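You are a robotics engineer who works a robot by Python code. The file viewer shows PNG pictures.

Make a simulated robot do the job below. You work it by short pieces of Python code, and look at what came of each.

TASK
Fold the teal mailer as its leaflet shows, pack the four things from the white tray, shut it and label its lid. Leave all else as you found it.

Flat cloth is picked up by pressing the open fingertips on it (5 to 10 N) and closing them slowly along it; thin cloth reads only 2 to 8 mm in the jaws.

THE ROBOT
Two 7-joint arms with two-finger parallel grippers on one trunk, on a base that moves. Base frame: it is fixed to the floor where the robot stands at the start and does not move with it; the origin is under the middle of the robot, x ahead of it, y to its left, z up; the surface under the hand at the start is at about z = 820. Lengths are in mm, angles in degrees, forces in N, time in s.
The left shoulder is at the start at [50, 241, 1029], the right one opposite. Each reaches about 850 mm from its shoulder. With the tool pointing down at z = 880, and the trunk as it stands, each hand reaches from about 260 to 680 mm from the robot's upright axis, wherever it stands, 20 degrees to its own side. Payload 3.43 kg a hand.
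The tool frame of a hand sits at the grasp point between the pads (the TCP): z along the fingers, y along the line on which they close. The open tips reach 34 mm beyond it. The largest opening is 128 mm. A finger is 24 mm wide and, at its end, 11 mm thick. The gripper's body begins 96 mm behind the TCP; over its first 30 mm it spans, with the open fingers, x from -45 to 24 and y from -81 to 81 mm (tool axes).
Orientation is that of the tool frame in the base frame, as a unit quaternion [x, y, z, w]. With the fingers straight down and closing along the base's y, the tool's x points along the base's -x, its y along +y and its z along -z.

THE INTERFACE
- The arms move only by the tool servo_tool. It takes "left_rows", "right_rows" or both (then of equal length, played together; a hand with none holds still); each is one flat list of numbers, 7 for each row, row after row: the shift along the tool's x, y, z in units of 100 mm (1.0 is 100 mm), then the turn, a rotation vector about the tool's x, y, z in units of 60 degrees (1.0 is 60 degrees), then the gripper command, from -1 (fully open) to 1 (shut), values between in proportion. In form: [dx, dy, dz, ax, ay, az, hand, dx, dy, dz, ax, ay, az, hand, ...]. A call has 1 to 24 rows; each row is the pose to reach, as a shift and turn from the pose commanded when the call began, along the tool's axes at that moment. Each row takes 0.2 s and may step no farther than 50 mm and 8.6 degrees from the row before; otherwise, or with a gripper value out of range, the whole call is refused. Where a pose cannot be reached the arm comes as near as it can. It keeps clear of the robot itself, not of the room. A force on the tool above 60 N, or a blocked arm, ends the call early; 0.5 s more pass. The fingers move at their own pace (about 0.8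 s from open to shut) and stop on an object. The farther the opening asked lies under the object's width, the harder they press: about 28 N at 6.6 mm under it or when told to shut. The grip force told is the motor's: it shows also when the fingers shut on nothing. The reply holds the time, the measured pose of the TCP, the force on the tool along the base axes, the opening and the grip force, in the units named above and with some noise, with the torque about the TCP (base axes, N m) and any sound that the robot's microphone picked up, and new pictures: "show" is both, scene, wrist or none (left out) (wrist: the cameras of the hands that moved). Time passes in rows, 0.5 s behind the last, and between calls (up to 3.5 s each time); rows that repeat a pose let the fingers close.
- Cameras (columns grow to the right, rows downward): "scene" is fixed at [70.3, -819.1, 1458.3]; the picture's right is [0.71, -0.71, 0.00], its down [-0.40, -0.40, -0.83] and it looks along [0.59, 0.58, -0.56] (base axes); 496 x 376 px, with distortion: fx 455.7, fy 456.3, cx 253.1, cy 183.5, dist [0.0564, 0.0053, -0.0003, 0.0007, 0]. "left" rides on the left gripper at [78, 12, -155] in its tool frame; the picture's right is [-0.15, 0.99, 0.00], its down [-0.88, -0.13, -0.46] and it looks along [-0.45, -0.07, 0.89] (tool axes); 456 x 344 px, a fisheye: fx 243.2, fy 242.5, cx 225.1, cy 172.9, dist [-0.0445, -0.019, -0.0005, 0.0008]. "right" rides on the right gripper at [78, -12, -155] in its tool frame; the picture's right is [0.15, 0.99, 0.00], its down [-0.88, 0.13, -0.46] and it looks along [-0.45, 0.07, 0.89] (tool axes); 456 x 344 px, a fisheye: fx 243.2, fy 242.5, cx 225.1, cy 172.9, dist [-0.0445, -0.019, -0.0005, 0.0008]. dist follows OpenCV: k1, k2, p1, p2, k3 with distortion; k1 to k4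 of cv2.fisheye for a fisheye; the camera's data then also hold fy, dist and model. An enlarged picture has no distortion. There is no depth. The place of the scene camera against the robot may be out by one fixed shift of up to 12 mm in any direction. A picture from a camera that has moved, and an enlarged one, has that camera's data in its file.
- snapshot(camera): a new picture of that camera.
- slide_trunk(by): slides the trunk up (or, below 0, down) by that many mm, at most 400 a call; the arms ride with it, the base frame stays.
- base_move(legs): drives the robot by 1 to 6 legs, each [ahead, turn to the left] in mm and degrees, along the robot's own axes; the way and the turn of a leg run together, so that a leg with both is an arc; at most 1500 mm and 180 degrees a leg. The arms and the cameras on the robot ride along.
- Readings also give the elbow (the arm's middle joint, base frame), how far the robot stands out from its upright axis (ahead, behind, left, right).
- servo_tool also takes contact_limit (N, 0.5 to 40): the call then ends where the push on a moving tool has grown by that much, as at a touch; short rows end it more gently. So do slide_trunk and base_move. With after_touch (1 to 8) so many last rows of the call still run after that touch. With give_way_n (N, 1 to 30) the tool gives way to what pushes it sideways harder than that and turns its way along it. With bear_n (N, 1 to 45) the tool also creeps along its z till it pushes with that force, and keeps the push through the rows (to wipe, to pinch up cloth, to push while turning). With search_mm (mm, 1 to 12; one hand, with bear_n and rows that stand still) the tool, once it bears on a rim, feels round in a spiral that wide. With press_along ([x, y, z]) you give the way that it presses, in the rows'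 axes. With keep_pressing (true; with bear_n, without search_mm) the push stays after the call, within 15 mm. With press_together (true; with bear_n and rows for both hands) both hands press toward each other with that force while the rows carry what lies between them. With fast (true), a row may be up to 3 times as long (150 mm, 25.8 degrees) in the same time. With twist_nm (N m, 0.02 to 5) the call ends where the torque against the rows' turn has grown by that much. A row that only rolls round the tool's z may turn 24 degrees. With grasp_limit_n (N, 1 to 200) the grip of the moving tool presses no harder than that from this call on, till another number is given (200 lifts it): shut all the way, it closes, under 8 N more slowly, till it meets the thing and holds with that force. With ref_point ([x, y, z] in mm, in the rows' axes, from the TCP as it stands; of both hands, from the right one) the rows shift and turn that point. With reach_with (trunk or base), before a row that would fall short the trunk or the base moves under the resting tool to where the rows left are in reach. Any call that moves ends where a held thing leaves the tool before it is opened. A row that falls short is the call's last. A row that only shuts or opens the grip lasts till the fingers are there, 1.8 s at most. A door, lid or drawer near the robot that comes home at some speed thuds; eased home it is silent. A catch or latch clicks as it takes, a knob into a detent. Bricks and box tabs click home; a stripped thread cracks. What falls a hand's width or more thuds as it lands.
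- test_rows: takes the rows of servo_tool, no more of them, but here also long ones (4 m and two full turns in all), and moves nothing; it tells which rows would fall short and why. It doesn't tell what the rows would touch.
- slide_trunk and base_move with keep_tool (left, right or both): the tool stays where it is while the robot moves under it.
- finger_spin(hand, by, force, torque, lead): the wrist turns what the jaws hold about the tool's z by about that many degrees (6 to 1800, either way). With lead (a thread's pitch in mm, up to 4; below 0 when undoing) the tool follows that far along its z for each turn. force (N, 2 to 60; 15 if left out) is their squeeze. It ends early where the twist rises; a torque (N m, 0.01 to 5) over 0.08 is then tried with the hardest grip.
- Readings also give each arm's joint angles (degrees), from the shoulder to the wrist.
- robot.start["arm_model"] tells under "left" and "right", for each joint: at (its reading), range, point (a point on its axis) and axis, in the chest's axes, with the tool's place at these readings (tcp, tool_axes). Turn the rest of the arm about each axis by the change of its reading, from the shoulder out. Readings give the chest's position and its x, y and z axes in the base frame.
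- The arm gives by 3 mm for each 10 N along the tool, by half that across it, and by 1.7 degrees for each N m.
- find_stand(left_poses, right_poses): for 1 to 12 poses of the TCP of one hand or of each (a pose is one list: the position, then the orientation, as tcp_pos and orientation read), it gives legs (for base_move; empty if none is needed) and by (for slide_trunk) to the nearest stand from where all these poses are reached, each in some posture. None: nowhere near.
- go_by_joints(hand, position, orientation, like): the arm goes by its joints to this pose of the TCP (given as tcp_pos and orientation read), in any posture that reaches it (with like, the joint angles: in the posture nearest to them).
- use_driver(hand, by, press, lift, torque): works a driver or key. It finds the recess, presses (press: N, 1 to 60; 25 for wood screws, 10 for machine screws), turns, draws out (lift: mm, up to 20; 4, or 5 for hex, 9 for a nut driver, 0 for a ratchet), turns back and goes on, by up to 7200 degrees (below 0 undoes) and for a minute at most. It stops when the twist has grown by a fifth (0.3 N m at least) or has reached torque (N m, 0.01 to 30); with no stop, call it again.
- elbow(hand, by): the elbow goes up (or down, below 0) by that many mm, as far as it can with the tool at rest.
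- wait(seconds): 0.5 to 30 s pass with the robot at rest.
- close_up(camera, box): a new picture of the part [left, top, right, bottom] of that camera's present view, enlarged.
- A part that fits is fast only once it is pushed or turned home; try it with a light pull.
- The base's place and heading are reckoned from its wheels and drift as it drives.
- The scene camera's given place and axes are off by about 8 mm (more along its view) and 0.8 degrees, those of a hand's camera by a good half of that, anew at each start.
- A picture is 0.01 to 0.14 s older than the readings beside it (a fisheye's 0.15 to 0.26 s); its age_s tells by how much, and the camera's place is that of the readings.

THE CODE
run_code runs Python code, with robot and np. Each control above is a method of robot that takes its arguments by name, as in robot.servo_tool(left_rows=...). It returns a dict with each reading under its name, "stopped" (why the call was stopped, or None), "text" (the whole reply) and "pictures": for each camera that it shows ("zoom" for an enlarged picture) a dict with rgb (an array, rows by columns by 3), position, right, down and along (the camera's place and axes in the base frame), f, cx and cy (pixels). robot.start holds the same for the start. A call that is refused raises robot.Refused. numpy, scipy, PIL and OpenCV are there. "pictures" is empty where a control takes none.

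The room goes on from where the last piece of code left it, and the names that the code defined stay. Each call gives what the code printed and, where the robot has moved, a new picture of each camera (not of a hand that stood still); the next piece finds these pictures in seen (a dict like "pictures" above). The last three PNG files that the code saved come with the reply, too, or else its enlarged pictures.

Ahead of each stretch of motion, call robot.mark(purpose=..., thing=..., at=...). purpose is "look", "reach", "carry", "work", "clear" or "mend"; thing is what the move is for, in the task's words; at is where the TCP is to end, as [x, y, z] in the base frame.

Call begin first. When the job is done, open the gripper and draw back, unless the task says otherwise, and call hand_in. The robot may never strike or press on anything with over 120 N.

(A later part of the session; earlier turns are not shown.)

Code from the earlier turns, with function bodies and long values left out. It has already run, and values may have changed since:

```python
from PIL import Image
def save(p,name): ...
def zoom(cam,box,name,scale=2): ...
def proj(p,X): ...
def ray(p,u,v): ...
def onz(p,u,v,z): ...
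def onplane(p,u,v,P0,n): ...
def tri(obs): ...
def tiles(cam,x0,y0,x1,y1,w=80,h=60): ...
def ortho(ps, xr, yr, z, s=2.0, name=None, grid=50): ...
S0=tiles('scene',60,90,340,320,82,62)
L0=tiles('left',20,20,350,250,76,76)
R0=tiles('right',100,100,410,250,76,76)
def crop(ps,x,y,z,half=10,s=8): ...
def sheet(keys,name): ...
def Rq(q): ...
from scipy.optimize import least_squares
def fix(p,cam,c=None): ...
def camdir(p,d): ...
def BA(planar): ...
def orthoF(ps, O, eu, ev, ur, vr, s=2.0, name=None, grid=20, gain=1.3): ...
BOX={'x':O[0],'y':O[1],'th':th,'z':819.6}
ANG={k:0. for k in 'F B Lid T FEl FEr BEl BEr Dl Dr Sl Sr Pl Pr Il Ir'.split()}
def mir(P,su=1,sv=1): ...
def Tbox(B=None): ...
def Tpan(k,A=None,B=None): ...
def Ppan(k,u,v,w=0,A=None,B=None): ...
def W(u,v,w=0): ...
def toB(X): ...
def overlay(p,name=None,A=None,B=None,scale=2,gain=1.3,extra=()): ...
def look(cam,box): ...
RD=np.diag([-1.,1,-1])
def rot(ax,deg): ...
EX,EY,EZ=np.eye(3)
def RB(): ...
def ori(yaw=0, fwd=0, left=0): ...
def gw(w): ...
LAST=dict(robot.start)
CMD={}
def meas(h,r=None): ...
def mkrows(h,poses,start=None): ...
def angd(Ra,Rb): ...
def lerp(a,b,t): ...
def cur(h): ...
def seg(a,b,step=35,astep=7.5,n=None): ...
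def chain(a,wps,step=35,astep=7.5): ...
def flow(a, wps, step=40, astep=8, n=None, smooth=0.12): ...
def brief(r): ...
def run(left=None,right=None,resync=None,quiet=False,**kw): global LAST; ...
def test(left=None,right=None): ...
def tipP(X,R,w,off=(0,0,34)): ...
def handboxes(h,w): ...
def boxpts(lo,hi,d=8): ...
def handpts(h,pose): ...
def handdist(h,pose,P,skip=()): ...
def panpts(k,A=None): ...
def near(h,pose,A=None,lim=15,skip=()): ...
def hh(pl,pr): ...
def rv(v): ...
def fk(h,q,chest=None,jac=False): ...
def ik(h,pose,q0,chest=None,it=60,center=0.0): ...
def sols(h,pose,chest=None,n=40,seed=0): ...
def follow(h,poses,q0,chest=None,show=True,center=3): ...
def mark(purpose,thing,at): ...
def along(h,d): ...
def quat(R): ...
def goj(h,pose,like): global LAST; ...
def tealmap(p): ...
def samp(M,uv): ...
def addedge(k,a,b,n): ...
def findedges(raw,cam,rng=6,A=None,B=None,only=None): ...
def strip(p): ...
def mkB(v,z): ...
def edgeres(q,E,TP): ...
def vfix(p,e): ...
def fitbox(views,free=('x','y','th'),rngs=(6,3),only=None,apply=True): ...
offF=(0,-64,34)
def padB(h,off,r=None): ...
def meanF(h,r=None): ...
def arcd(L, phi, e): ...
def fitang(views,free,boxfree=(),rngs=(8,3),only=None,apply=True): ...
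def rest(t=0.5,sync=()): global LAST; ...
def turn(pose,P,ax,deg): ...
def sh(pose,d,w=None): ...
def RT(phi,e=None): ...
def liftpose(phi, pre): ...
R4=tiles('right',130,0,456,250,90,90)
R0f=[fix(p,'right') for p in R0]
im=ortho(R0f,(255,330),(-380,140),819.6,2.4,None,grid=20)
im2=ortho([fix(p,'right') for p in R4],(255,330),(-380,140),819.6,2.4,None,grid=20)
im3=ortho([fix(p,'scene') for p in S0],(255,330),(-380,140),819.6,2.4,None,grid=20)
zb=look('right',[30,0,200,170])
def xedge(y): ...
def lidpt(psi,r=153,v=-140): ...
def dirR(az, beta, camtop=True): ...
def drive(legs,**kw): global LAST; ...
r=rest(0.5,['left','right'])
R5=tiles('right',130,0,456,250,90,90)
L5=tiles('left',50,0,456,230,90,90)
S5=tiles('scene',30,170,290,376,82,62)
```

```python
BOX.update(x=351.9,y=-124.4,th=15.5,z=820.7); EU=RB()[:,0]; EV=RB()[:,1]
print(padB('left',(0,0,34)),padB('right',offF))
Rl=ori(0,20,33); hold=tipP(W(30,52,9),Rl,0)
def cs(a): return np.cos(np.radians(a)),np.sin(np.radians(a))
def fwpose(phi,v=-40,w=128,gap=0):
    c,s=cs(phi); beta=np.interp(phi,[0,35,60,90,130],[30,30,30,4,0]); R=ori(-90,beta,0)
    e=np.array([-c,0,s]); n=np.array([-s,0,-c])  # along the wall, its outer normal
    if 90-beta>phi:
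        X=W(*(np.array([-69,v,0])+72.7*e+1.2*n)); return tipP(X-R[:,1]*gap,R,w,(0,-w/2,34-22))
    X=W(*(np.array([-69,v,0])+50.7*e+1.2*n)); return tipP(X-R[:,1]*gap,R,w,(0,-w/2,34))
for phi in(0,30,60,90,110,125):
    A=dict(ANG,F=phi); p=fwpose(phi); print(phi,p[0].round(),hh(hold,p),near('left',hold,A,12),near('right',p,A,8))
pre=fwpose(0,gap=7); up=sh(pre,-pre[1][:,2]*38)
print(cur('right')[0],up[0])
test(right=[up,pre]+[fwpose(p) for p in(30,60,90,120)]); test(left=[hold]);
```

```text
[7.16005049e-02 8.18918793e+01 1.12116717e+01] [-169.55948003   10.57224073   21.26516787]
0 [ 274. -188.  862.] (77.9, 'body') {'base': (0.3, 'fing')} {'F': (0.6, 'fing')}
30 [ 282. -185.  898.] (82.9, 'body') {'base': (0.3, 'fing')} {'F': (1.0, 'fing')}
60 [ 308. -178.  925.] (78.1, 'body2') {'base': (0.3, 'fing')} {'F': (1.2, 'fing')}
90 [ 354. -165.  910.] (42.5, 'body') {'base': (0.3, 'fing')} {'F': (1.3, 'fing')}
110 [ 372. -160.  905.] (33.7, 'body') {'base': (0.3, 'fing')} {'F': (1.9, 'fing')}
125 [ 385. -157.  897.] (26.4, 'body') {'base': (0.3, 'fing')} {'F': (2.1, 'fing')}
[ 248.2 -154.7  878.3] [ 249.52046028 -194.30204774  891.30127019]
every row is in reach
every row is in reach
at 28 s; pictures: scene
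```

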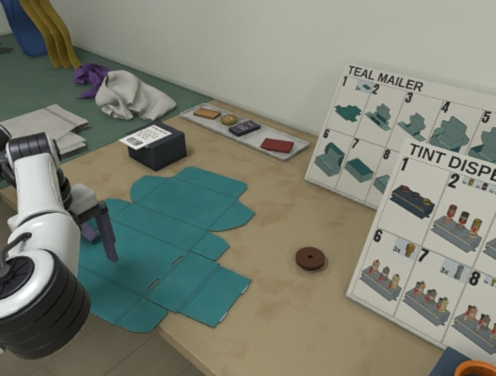

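```python
V_F=-35
pre=fwpose(0,V_F,gap=6); up=sh(pre,-pre[1][:,2]*36)
hov=tipP(W(30,52,13),Rl,0)
mark('reach','teal mailer front wall',pre[0])
pr=flow(cur('right'),[up,pre],step=30); a=cur('left')
pl=flow(a,[sh(a,EZ*8),sh(hov,EZ*7),hov],n=len(pr))
r=run(left=pl,right=pr)
mark('work','teal mailer base (hold it down)',hov[0]-EZ*4)
r=run(left=[cur('left')]*5,bear_n=25,press_along=along('left',-EZ),keep_pressing=True)
r=rest()
R6=tiles('right',130,0,456,250,90,90); L6=tiles('left',50,0,456,230,90,90)
fitbox([('right',R6)],apply=False); fitbox([('left',L6)],apply=False)
overlay(look('right',[110,20,330,240]),'a.png');
```

```text
left err [-1.8  0.1 -2. ] 0.44
right err [-1.4 -0.4  2.3] 0.13
l tcp [350.8 -50.9 858.5] tipB [28.1 52.7 10.9] F [0.0, -0.3, 1.4] M [0.0, -0.02, 0.0] w 0.0 21.4 J [94, 24, -91, 104, -110, 59, -84]
r tcp [ 265.9 -184.6  861.2] tipB [-82.  -35.1  11. ] F [0.1, 0.2, -0.3] M [-0.01, 0.0, -0.02] w 128.1 0.0 J [105, 60, -98, 136, -108, 74, -26]
left joints allow a turn about the tool's z of: [90.0, -300.0]|right joints allow a turn about the tool's z of: [200.0, -150.0]|chest position: [-159.0, -0.9, 1028.3] | stopped: None
l tcp [351.4 -49.9 855.7] tipB [29.3 53.   8.5] F [-3.9, 5.6, 24.8] M [-0.05, 0.0, 0.01] w 0.0 20.9 J [93, 24, -91, 105, -112, 58, -83]
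r tcp [ 264.4 -184.1  862.5] tipB [-83.2 -34.3  12.4] F [0.0, -0.4, -0.5] M [-0.01, -0.03, 0.02] w 128.1 0.1 J [105, 60, -98, 136, -108, 74, -26]
left joints allow a turn about the tool's z of: [100.0, -300.0]|chest position: [-161.4, 0.8, 1027.5] | stopped: None
[91] {'x': 353.04, 'y': -125.21, 'th': 15.51, 'z': 820.7} rms 0.41
[48] {'x': 353.23, 'y': -125.42, 'th': 15.67, 'z': 820.7} rms 0.48
at 32 s; pictures: scene, right, left, a.png
```

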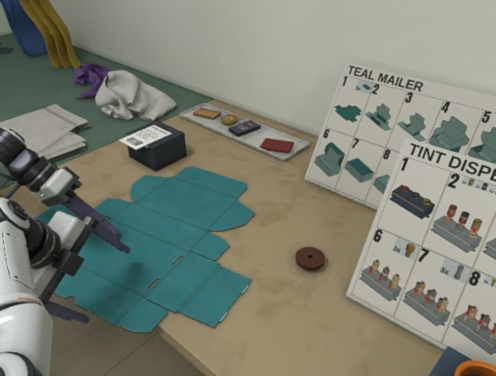

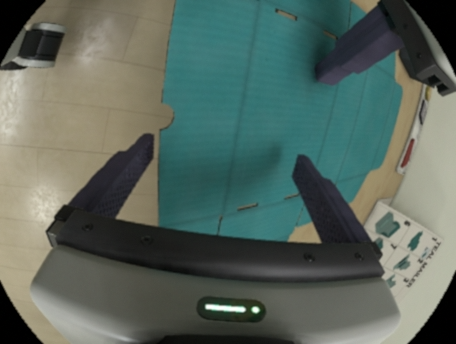

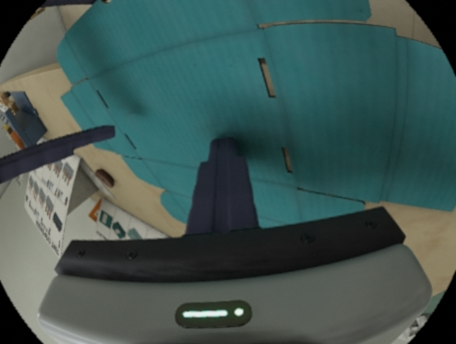

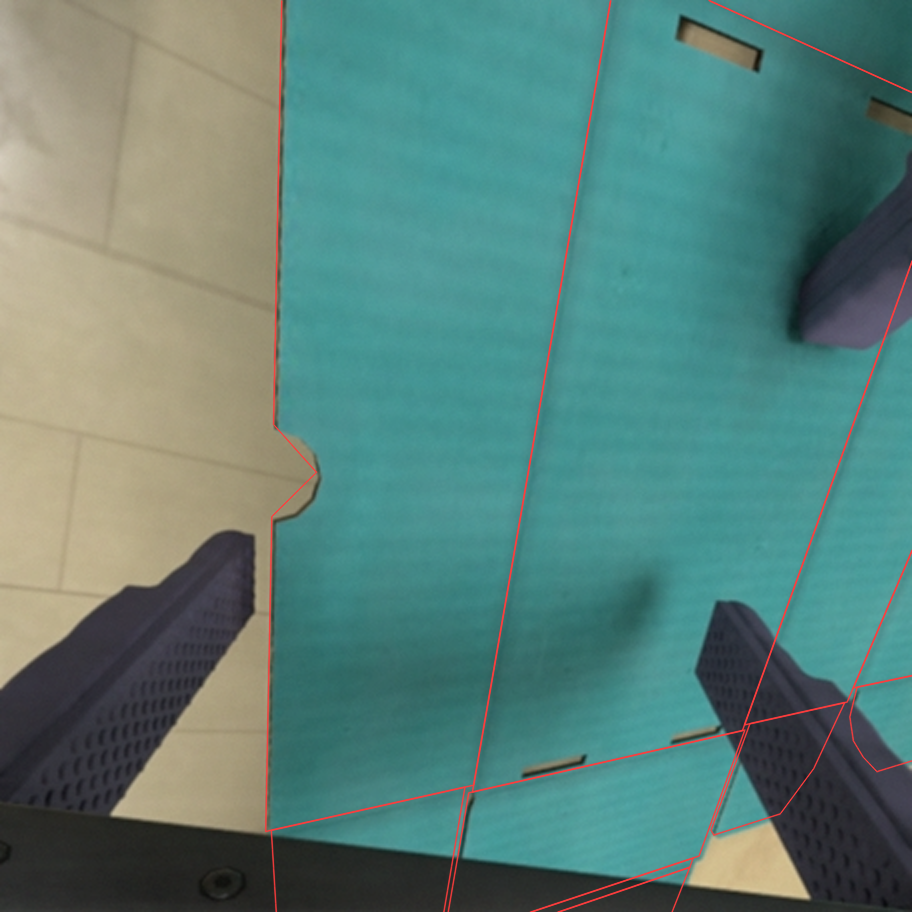

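```python
BOX.update(x=353.0,y=-125.2,th=15.55); EU=RB()[:,0]; EV=RB()[:,1]
CMD['right']=meas('right')
rows=[fwpose(p,V_F) for p in(0,5,12,20,28,36,42)]
mark('work','teal mailer front wall',rows[-1][0])
r=run(right=rows+[rows[-1]]*2); print(meanF('right'),RT(42))
ANG['F']=42
overlay(look('right',[110,20,330,240]),'a.png');
```

```text
right err [-1.1 -2.  -1.5] 0.95
l tcp [351.5 -50.  855.7] tipB [28.6 53.9  8.6] F [-1.3, 6.0, 23.8] M [-0.06, -0.01, 0.0] w 0.0 21.3 J [93, 24, -91, 105, -112, 58, -83]
r tcp [ 289.6 -180.9  909.3] tipB [-59.4 -36.5  58.9] F [-4.7, -2.3, -0.3] M [-0.05, 0.21, 0.03] w 128.1 0.1 J [111, 57, -95, 128, -97, 76, -32]
right joints allow a turn about the tool's z of: [200.0, -140.0]|chest position: [-161.6, 0.5, 1027.2] | stopped: None
[-5.89809103 -0.64235673 -0.47      ] (4.07, 4.3)
at 34 s; pictures: scene, right, a.png
```

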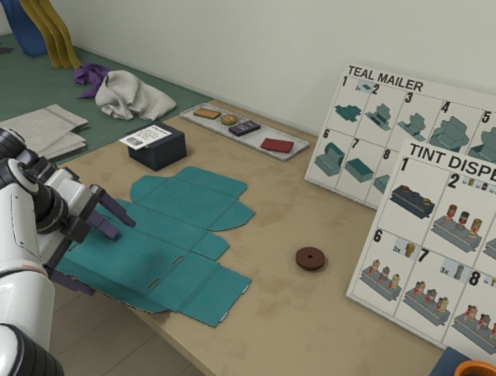

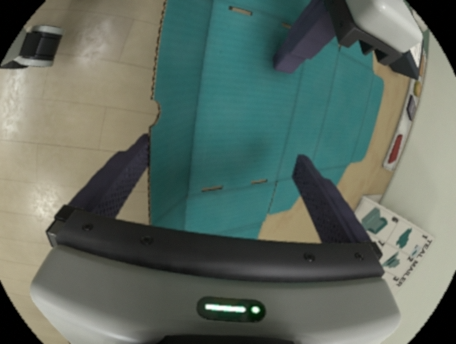

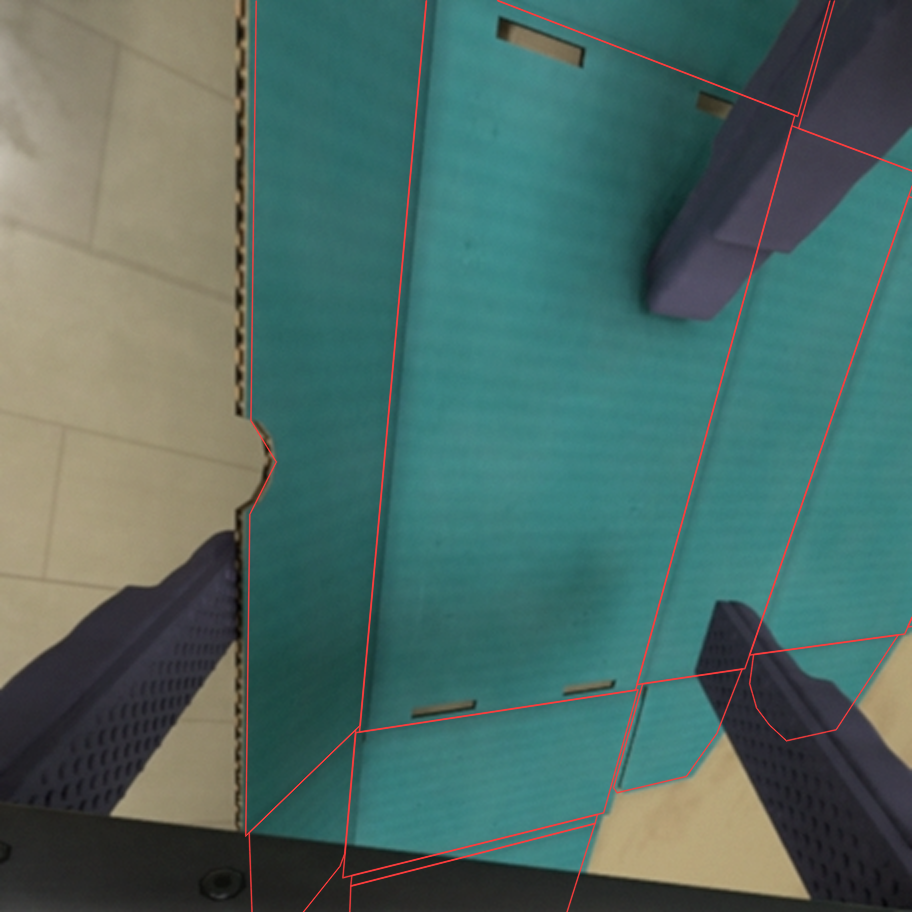

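```python
def fwpose(phi,v=-30,w=128,gap=0):
    c,s=cs(phi); beta=np.interp(phi,[0,35,55,90,130],[30,30,28,2,0]); R=ori(-90,beta,0)
    ov=np.interp(phi,[42,90],[22,12])
    e=np.array([-c,0,s]); n=np.array([-s,0,-c])
    if 90-beta>phi:
        X=W(*(np.array([-69,v,0])+72.7*e+1.2*n)); return tipP(X-R[:,1]*gap,R,w,(0,-w/2,34-ov))
    X=W(*(np.array([-69,v,0])+(72.7-ov)*e+1.2*n)); return tipP(X-R[:,1]*gap,R,w,(0,-w/2,34))
ph=(48,56,64,72,80,88,96,104,110,113)
rows=[fwpose(p,np.interp(p,[42,90],[-35,-30])) for p in ph]
print([hh(cur('left'),p) for p in rows[-3:]],hh(cur('left'),fwpose(130)))
mark('work','teal mailer front wall',rows[-1][0])
r=run(right=rows+[rows[-1]]*2); print(meanF('right'),RT(110),padB('right',offF))
ANG['F']=110
overlay(look('right',[110,20,330,240]),'a.png');
overlay(look('left',[60,0,400,200]),'b.png');
```

```text
[(43.8, 'body'), (41.6, 'body'), (40.4, 'body')] (30.7, 'body')
right err [-0.  -0.6  0.1] 0.72
l tcp [351.5 -50.  855.7] tipB [28.6 53.9  8.6] F [-2.3, 4.8, 25.0] M [-0.04, -0.06, 0.0] w 0.0 21.2 J [93, 24, -91, 105, -112, 58, -83]
r tcp [ 377.5 -150.1  912.1] tipB [ 17.1 -30.5  57.4] F [-1.6, -2.6, 0.8] M [-0.1, 0.16, 0.09] w 128.1 0.0 J [108, 26, -96, 75, -75, 95, -58]
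right joints allow a turn about the tool's z of: [240.0, -110.0]|chest position: [-161.5, 0.6, 1027.9] | stopped: None
[-3.34416893 -1.68518074  0.79      ] (-0.4, 3.41) [-46.92046274 -30.96251925  57.11877468]
at 37 s; pictures: scene, right, a.png, b.png
```

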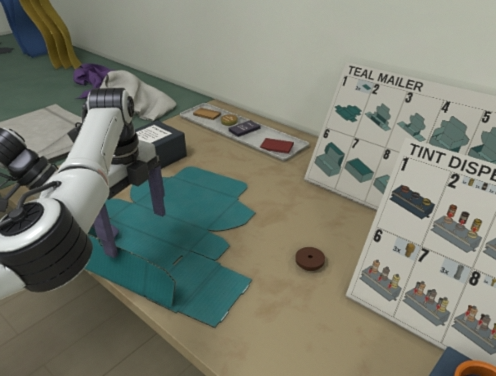

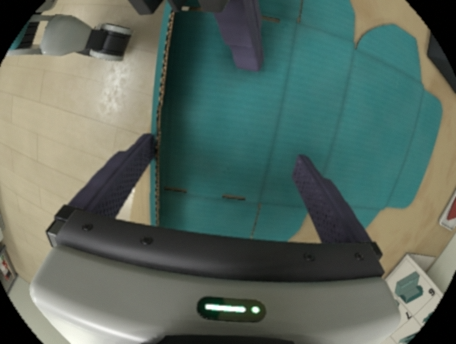

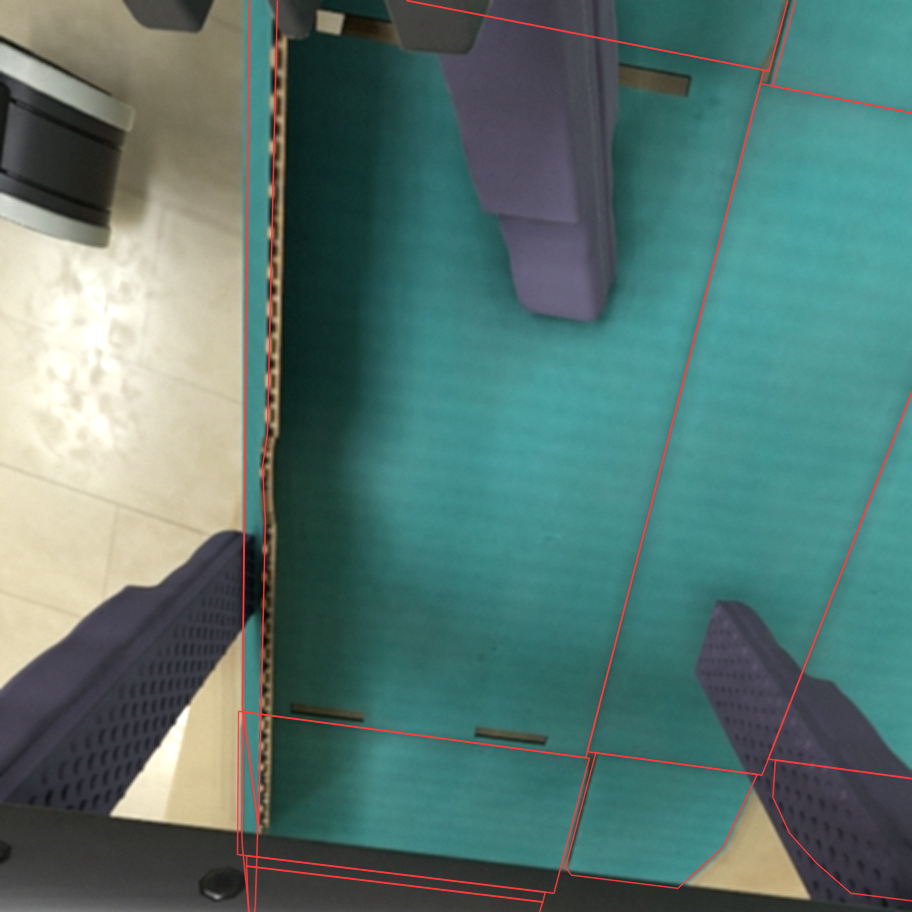

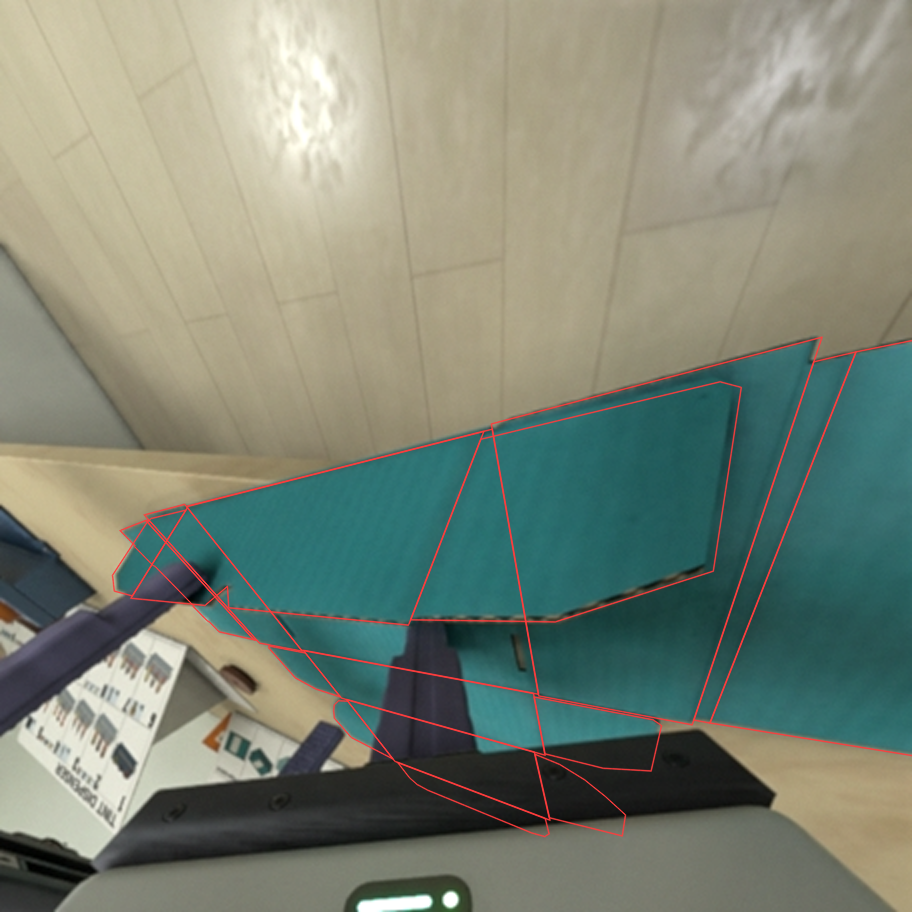

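```python
Rp=ori(-90,0,0); b=tipP(W(-71,-35,48),Rp,64)
mark('reach','teal mailer front wall (pinch)',b[0])
a=cur('right'); m=lerp(a,b,0.45)
r=run(right=[(lerp(a,b,0.2)[0],Rp,128),(m[0],Rp,110),(lerp(a,b,0.75)[0],Rp,84),b,b])
rest()
ANG['F']=90
zl=look('left',[60,0,400,200]); overlay(zl,'b.png'); zr=look('right',[110,20,330,240]); overlay(zr,'a.png');
```

```text
right err [ 0.7 -0.1 -1.4] 0.18
l tcp [351.5 -50.  855.7] tipB [28.6 53.9  8.6] F [-1.9, 4.4, 25.0] M [-0.07, -0.04, -0.03] w 0.0 21.6 J [93, 24, -91, 105, -112, 57, -83]
r tcp [ 294.7 -178.1  901.3] tipB [-70.4 -35.3  46.6] F [-1.7, 0.5, 0.9] M [0.01, 0.03, 0.01] w 64.2 0.6 J [110, 40, -96, 100, -74, 94, -46]
right joints allow a turn about the tool's z of: [230.0, -120.0]|chest position: [-160.8, -0.4, 1029.2] | stopped: None
at 39 s; pictures: scene, right, b.png, a.png
```

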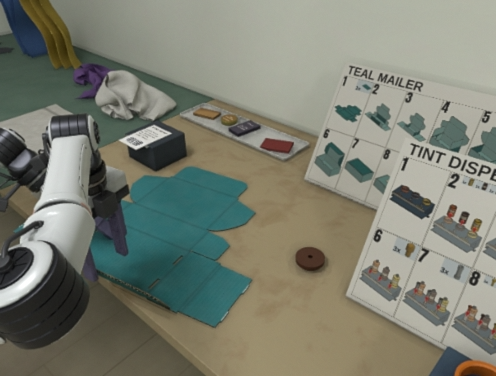

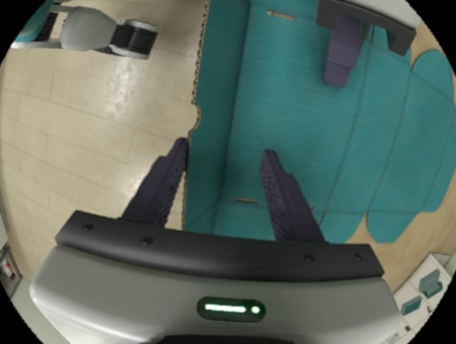

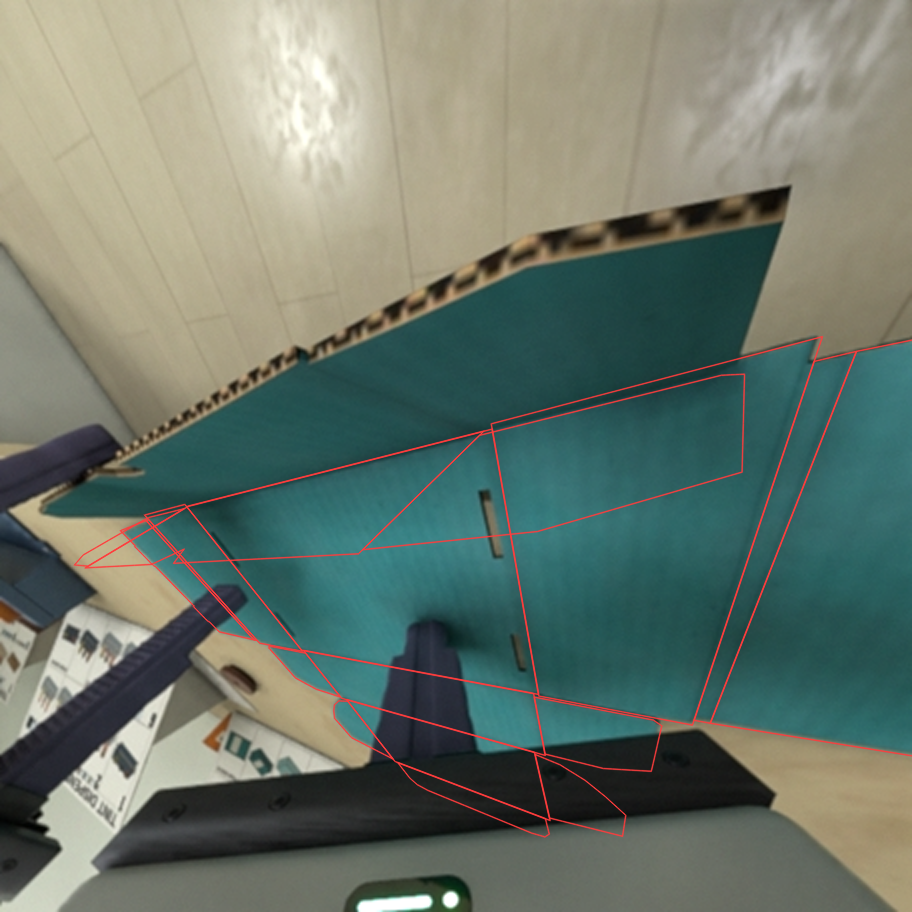

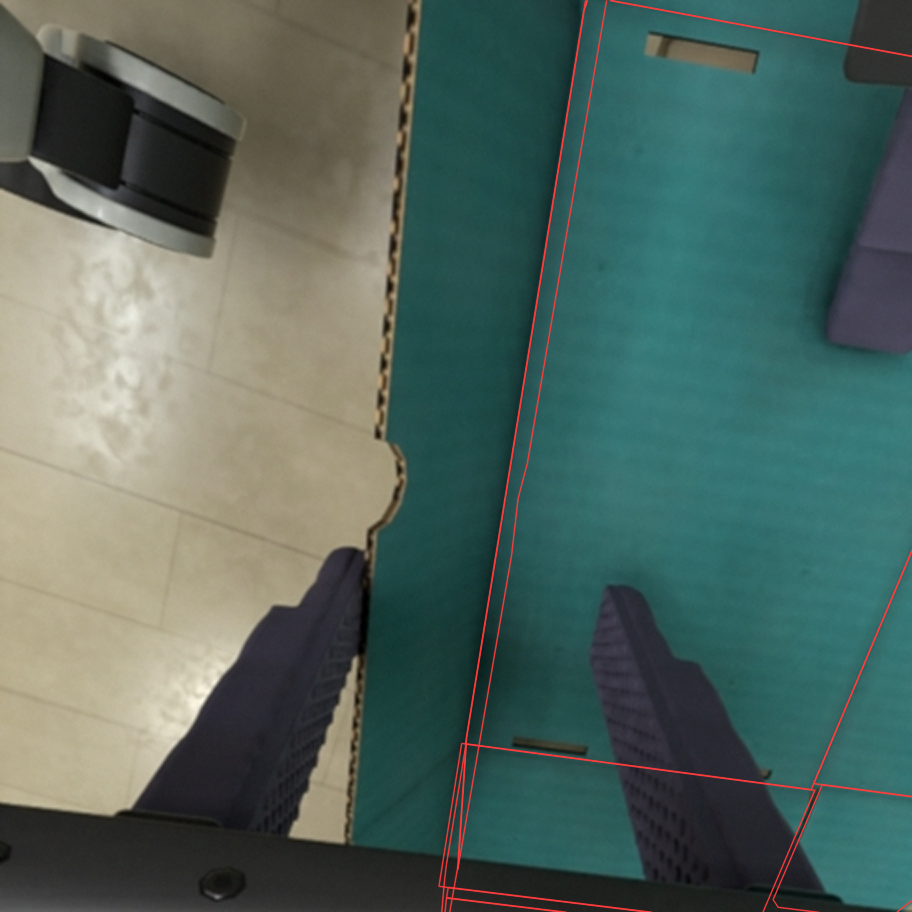

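```python
r=rest(2.0); print(meanF('right'),r['right_torque'],meanF('left'))
def fitpts(obs,free,boxfree=(),apply=True):
    # obs: (picture, panel, u, v, px, py) in the doubled pictures
    x0=np.array([ANG[k] for k in free]+[BOX[k] for k in boxfree],float)
    def unpack(x):
        A=dict(ANG); A.update(zip(free,x[:len(free)])); B=dict(BOX); B.update(zip(boxfree,x[len(free):])); return A,B
    def res(x):
        A,B=unpack(x); r=[]
        for p,k,u,v,px,py in obs:
            d=ray(p,(px+.5)/2-.5,(py+.5)/2-.5); X=Ppan(k,u,v,0,A,B)-p['position']; r+=list(X-d*(X@d))
        return np.r_[r,0.01*(x-x0)]
    s=least_squares(res,x0); A,B=unpack(s.x)
    print({k:round(float(A[k]),1) for k in free},{k:round(float(B[k]),2) for k in boxfree},'res',np.linalg.norm(s.fun[:3*len(obs)].reshape(-1,3),axis=1).round(1))
    if apply: ANG.update(A); BOX.update(B)
    return A,B
ANG['F']=63
fitpts([(zr,'F',-141.7,11,382,440),(zl,'FEl',-124.5,175,786,204),(zl,'F',-141.7,110,303,352)],['F','FEl'],apply=False)
```

```text
[-1.28559023  0.37849407  0.69      ] [0.03, 0.03, -0.03] [-0.99647044  5.25965271 24.06      ]
{'F': 62.5, 'FEl': 0.2} {} res [1.6 1.9 1.2]
at 41 s; pictures: scene
```

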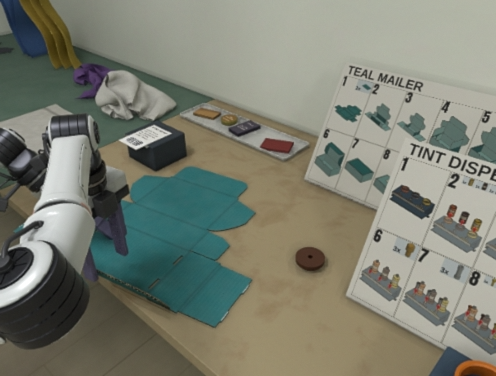

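```python
ANG['F']=62.5; CMD['right']=meas('right'); CMD['left']=meas('left')
def fwover(phi,v=-50,w=64,r=60):
    c,s=cs(phi); e=np.array([-c,0,s]); n=np.array([-s,0,-c]); R=ori(-90,np.interp(phi,[90,170],[0,8]),0)
    if phi<90: return tipP(W(*(np.array([-69,v,0])+72.7*e+1.2*n)),R,w,(0,-w/2,34-(72.7-r)))
    return tipP(W(*(np.array([-69,v,0])+r*e+1.2*n)),R,w,(0,-w/2,34))
for phi in(70,90,110,125,140,155,168):
    A=dict(ANG,F=phi); p=fwover(phi); print(phi,p[0].round(),hh(cur('left'),p),near('left',cur('left'),A,20),near('right',p,A,8))
```

```text
70 [ 306. -190.  910.] (61.5, 'body') {'base': (-0.1, 'fing')} {'F': (1.1, 'fing')}
90 [ 330. -184.  915.] (57.7, 'body') {'base': (-0.1, 'fing')} {'F': (1.2, 'fing')}
110 [ 348. -178.  913.] (51.6, 'body') {'base': (-0.1, 'fing')} {'F': (2.1, 'fing')}
125 [ 361. -175.  906.] (44.0, 'body') {'base': (-0.1, 'fing')} {'F': (2.5, 'fing')}
140 [ 371. -172.  897.] (35.3, 'body') {'base': (-0.1, 'fing'), 'F': (13.9, 'fing'), 'FEl': (15.6, 'fing')} {'F': (2.3, 'fing')}
155 [ 379. -170.  885.] (27.3, 'body') {'base': (-0.1, 'fing'), 'F': (9.9, 'fing'), 'FEl': (16.6, 'fing')} {'F': (1.9, 'fing')}
168 [ 382. -169.  872.] (20.3, 'body') {'base': (-0.1, 'fing'), 'F': (10.5, 'fing')} {'F': (1.4, 'fing')}
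at 41 s; pictures: none, as the robot has not moved
```

```python
rows=[fwover(p,np.interp(p,[62,100],[-37,-48])) for p in(68,80,92,104,116,127,137,145)]
mark('work','teal mailer front wall (break the crease)',rows[-1][0])
r=run(right=rows+[rows[-1]]*3); print(meanF('right'),RT(145),padB('right',(0,-32,34)))
ANG['F']=144
overlay(look('left',[60,0,400,200]),'b.png');
```

```text
right err [-1.7 -0.7  2.3] 0.75
l tcp [351.5 -50.  855.7] tipB [28.7 53.8  8.7] F [-2.3, 4.6, 24.5] M [-0.09, 0.03, 0.0] w 0.0 21.8 J [92, 24, -91, 104, -112, 57, -83]
r tcp [ 371.9 -170.   895.3] tipB [  9.  -48.1  40.7] F [-7.1, -3.0, 7.3] M [-0.12, 0.42, 0.04] w 65.5 3.0 J [106, 34, -96, 84, -79, 90, -55]
right joints allow a turn about the tool's z of: [230.0, -110.0]|chest position: [-161.1, 0.5, 1029.3] | stopped: None
[-6.73256074 -0.54509259  8.42      ] (-0.69, 10.76) [-22.8655318  -48.16018858  38.05835283]
at 43 s; pictures: scene, right, b.png
```

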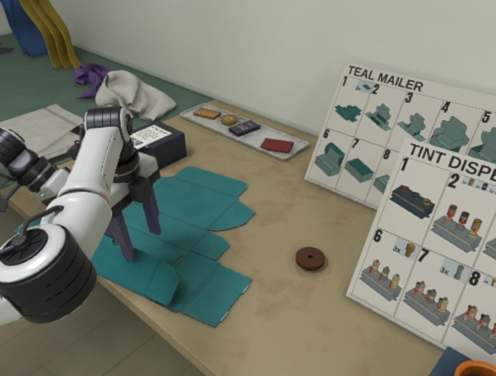

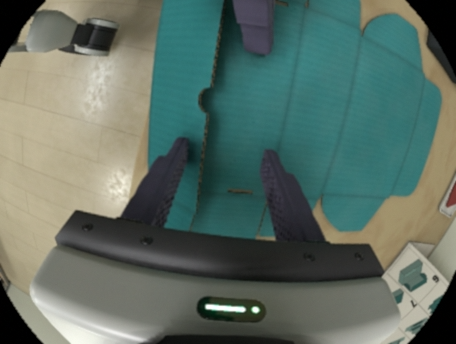

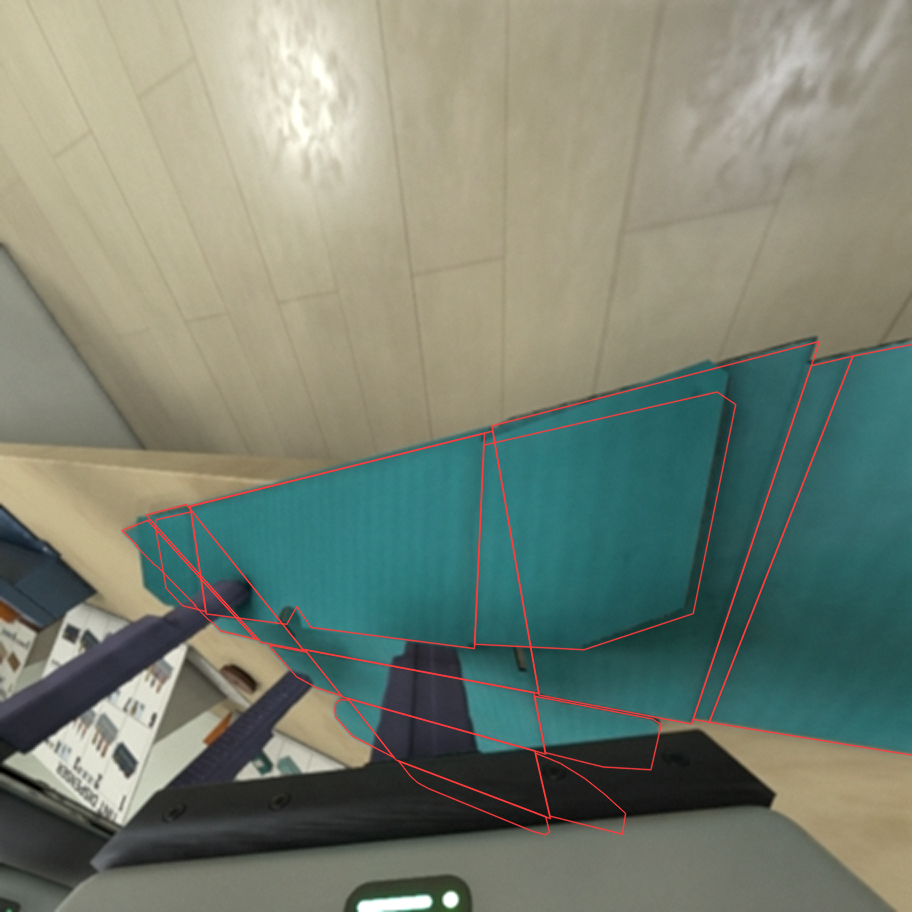

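```python
for i in range(2):
    r=rest(1.5); print(meanF('right'),RT(140))
zoom('scene',[120,240,200,320],'a.png'); zoom('right',[130,160,260,240],'b.png');
```

```text
[-5.61652754 -0.63766637  6.39      ] (-0.2, 8.51)
[-5.34401121 -0.51627918  6.36      ] (-0.01, 8.31)
at 47 s; pictures: scene, a.png, b.png
```

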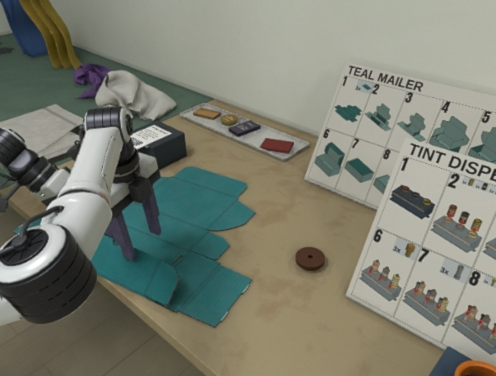

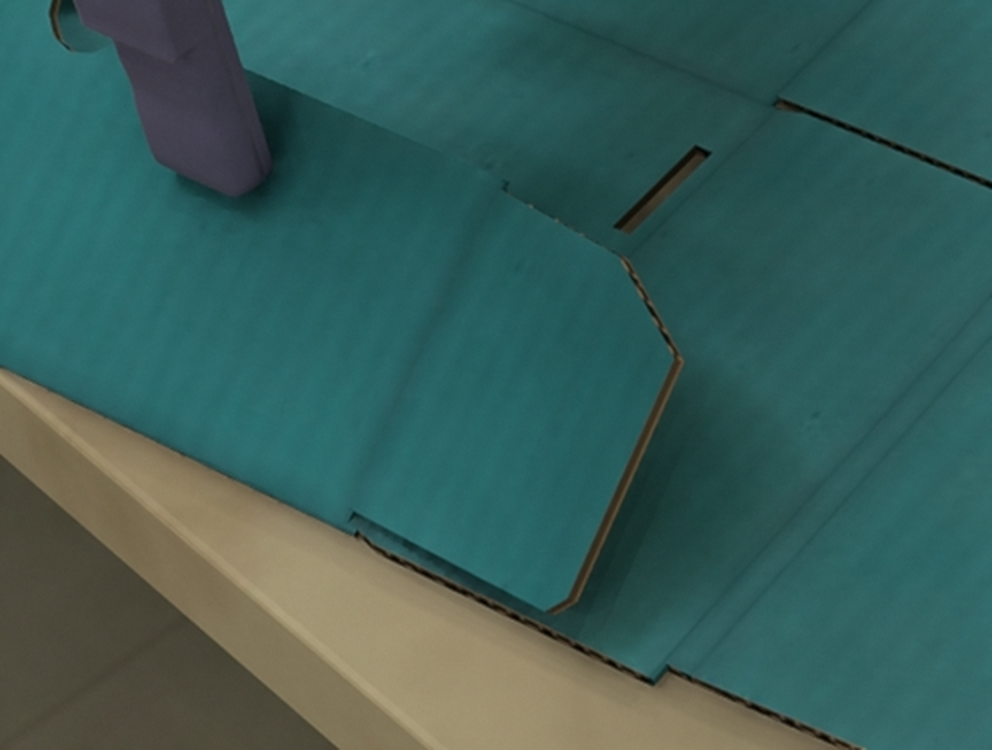

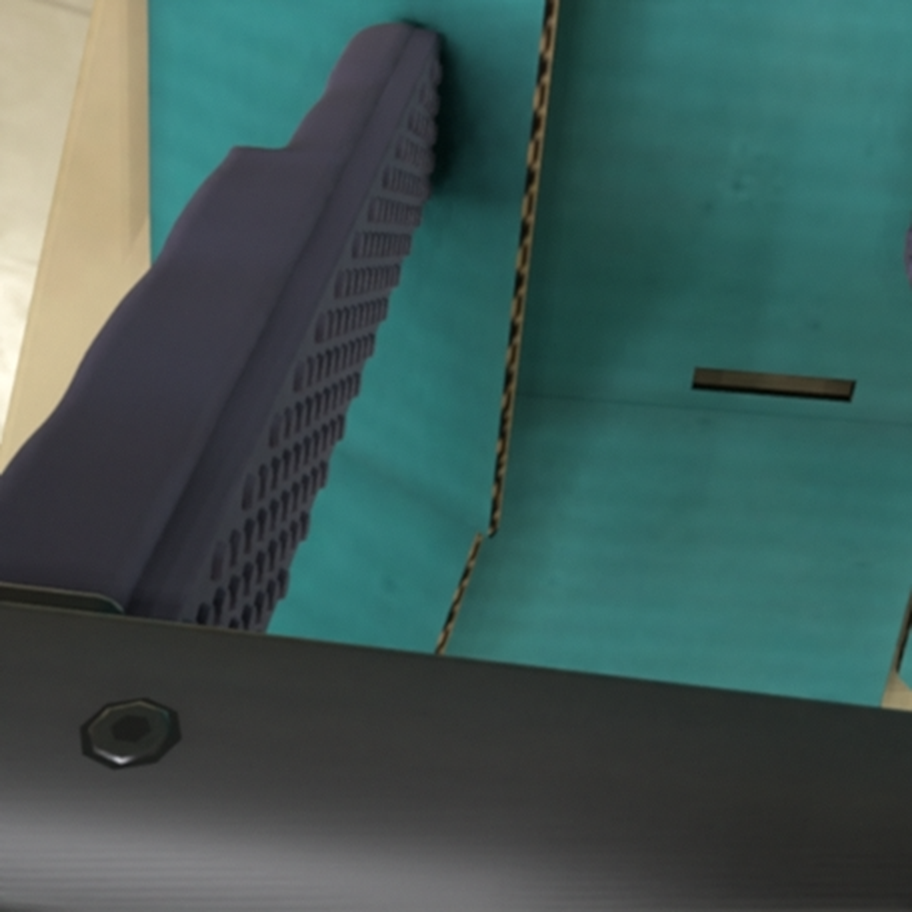

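```python
rows=[fwover(p,-48) for p in(135,120,105,93,90)]
mark('clear','teal mailer front wall',rows[-1][0])
r=run(right=rows); r=rest(1.5); print(meanF('right'),RT(90),padB('right',(0,-32,34)))
ANG['F']=90
zl=look('left',[60,0,400,200]); overlay(zl,'b.png');
```

```text
right err [-0.2 -0.7 -1.3] 0.18
l tcp [351.6 -50.  855.7] tipB [28.6 53.8  8.6] F [-2.8, 5.8, 26.1] M [-0.07, -0.05, 0.03] w 0.0 21.7 J [92, 24, -91, 105, -112, 57, -83]
r tcp [ 328.9 -182.4  913.4] tipB [-38.6 -48.6  58.7] F [-0.6, -0.4, -0.1] M [-0.05, 0.02, 0.01] w 64.2 0.2 J [110, 37, -97, 90, -74, 95, -52]
right joints allow a turn about the tool's z of: [230.0, -120.0]|chest position: [-160.7, 0.4, 1029.3] | stopped: None
[-0.18053344 -0.31306178  0.16      ] (0.16, 0.18) [-70.68979797 -48.48988266  58.58979758]
at 49 s; pictures: scene, right, b.png
```

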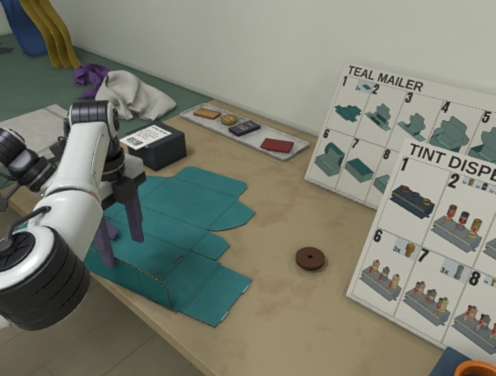

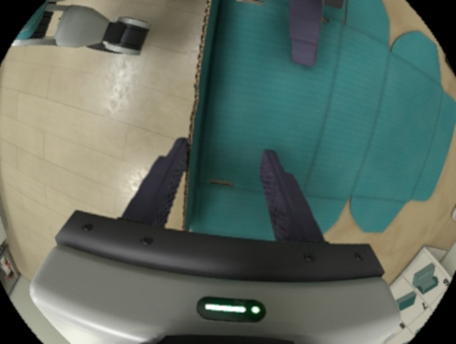

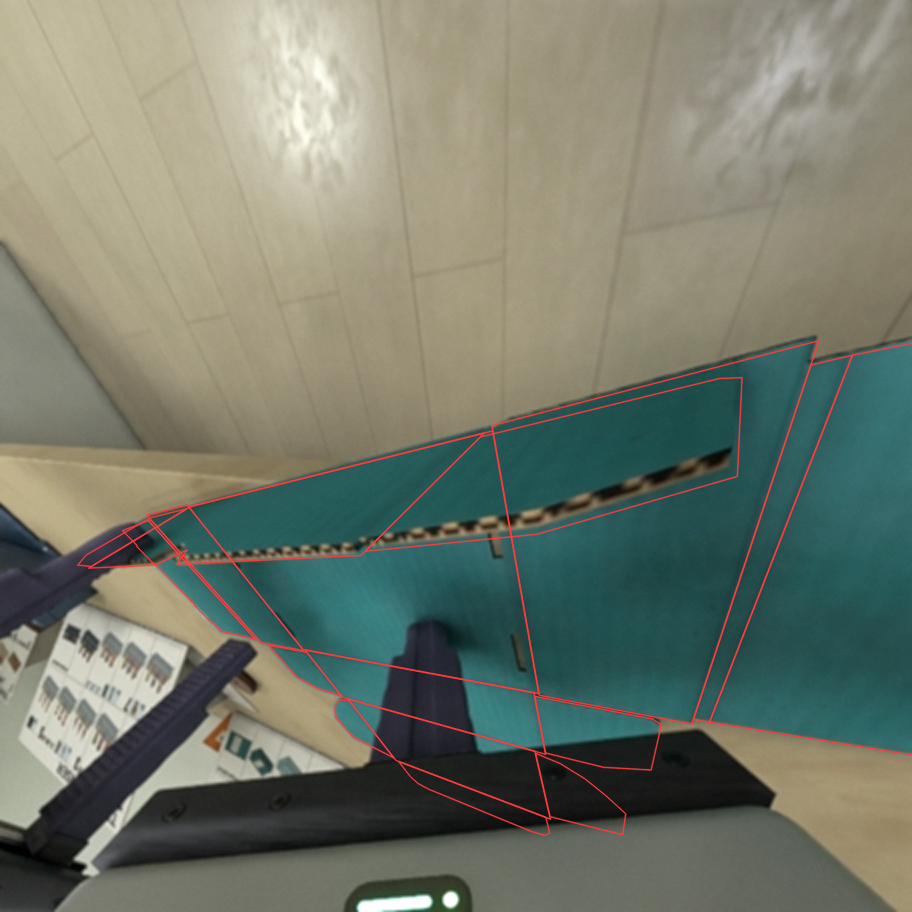

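```python
ANG.update(F=89,FEl=-3,FEr=-3); CMD['right']=meas('right'); CMD['left']=meas('left')
B0=dict(BOX); B1=dict(BOX,th=3.75,y=-122.); B1['x']=xedge(B1['y'])+28
def withbox(B,f):
    old=dict(BOX); BOX.update(B)
    try: return f()
    finally: BOX.update(old)
def lerpB(a,b,t): return {k:a[k]+(b[k]-a[k])*t for k in a}
pinchF=lambda: tipP(W(-69.7,-45,46),ori(-90,0,0),0)
print(pinchF()[0],withbox(B1,pinchF)[0])
see=withbox(B1,lambda: tipP(W(-68,205,26),dirR(-80,58),0))
holdL=withbox(B1,lambda: tipP(W(15,72,12),dirR(-90,62),0))
a=cur('left'); mid=lerp(a,see,0.45); mid=(mid[0]+EZ*25+EX*25,mid[1],0)
pl=flow(a,[sh(a,EZ*16),mid,see],step=40,astep=8); n=len(pl); print(n)
tt=np.clip(np.linspace(-0.25,1.1,n),0,1); tt=tt*tt*(3-2*tt)
pr=[withbox(lerpB(B0,B1,t),pinchF) for t in tt]
for i in range(n): print(i,pl[i][0].round(),hh(pl[i],pr[i]),withbox(lerpB(B0,B1,tt[i]),lambda: near('left',pl[i],None,14)))
follow('left',[see,holdL],LAST['left_joint angles'])
test(left=pl+[holdL]); test(right=[pr[0],pr[-1]]);
```

```text
[ 297.9148017  -187.23797973  900.7       ] [ 247.52337387 -171.46224965  900.7       ]
17
0 [350. -47. 868.] (44.6, 'body') {'base': (11.2, 'fing')}
1 [346. -39. 874.] (44.5, 'body') {}
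2 [342. -28. 876.] (54.8, 'body') {}
3 [337. -18. 878.] (68.2, 'body') {}
4 [333.  -8. 879.] (82.7, 'body') {}
5 [328.   2. 881.] (98.2, 'body') {}
6 [324.  12. 883.] (115.3, 'body') {}
7 [317.  22. 884.] (127.1, 'cam') {}
8 [307.  32. 882.] (135.8, 'cam') {}
9 [296.  42. 880.] (146.0, 'cam') {}
10 [285.  53. 877.] (157.6, 'cam') {}
11 [274.  63. 875.] (170.6, 'cam') {}
12 [263.  73. 873.] (185.0, 'cam') {}
13 [251.  83. 870.] (200.9, 'cam') {}
14 [240.  93. 868.] (215.0, 'cam') {'FEl': (11.4, 'fing')}
15 [231. 102. 866.] (225.6, 'fing') {}
16 [226. 106. 865.] (230.1, 'fing') {}
[226 106 865] [ 66  74 -72 130 -68  38 -37] err 0.0/0.0 elbow [-12. 533. 992.]
[322 -19 849] [ 67  40 -71  99 -67  45 -46] err 0.0/0.0 elbow [123. 424. 935.]
every row is in reach
every row is in reach
at 49 s; pictures: scene
```

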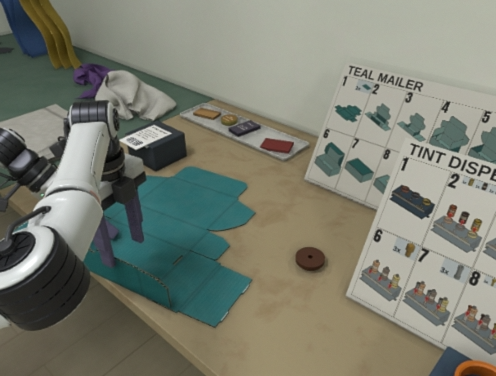

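```python
p=pinchF(); a=cur('right')
mark('reach','teal mailer front wall (pinch)',p[0])
r=run(right=[(lerp(a,p,0.5)[0],p[1],64),(p[0],p[1],30),p,p,p],grasp_limit_n=14)
see=withbox(B1,lambda: tipP(W(-68,212,24),dirR(-80,58),0))
a=cur('left'); mid=lerp(a,see,0.5); mid=(mid[0]+EZ*18+EX*25,mid[1],0)
pl=flow(a,[sh(a,EZ*14),mid,see],step=40,astep=8); n=len(pl)
tt=np.clip(np.linspace(-0.25,1.1,n),0,1); tt=tt*tt*(3-2*tt)
pr=[sh(withbox(lerpB(B0,B1,t),pinchF),EZ*0.8) for t in tt]
if r['right_gripper_width']<5:
    mark('carry','teal mailer blank (square it to the table edge)',pr[-1][0])
    r=run(left=pl,right=pr); rest(0.5,['left','right'])
    BOX.update(B1); EU=RB()[:,0]; EV=RB()[:,1]
    R7=tiles('right',130,0,456,250,90,90); L7=tiles('left',30,0,430,230,90,90); S7=tiles('scene',30,170,290,376,82,62)
    only=('base','Il','Ir','Dl','Dr','T','BEl','BEr')
    for v in(('right',R7),('left',L7),('scene',S7)): fitbox([v],rngs=(8,3),only=only,apply=False)
    overlay(look('left',[60,0,400,230]),'a.png');
```

```text
right err [-0.6  0.8  1.5] 0.41
l tcp [351.6 -50.  855.7] tipB [28.6 53.8  8.6] F [-3.4, 5.3, 26.1] M [-0.1, -0.03, 0.0] w 0.0 21.0 J [92, 24, -91, 105, -112, 57, -83]
r tcp [ 297.3 -186.4  902.2] tipB [-69.8 -44.   47.5] F [2.2, 1.7, -0.7] M [-0.05, -0.23, 0.06] w 2.7 14.6 J [110, 41, -96, 100, -75, 94, -48]
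right joints allow a turn about the tool's z of: [240.0, -120.0]|chest position: [-160.6, 0.5, 1029.3] | stopped: None
left err [ -0.6  -0.6 -11. ] 1.46
right err [ 3.1 -0.5 -1. ] 0.13
l tcp [225.  112.5 851.7] tipB [-60.6 234.9  12.3] F [0.7, 0.1, 0.5] M [0.02, -0.02, -0.04] w 0.0 21.3 J [68, 74, -77, 129, -68, 37, -38]
r tcp [ 250.6 -172.   900.5] tipB [-111.1  -17.6   45.8] F [0.7, 0.3, 2.8] M [-0.06, -0.13, 0.02] w 2.7 14.3 J [111, 44, -96, 110, -72, 93, -27]
left joints allow a turn about the tool's z of: [130.0, -240.0]|right joints allow a turn about the tool's z of: [220.0, -140.0]|chest position: [-159.1, 0.3, 1028.5] | stopped: None
[117] {'x': 315.76, 'y': -121.5, 'th': 3.97, 'z': 820.7} rms 0.19
[123] {'x': 316.06, 'y': -125.01, 'th': 4.01, 'z': 820.7} rms 0.21
[90] {'x': 315.09, 'y': -122.82, 'th': 3.9, 'z': 820.7} rms 0.21
at 58 s; pictures: scene, right, left, a.png
```

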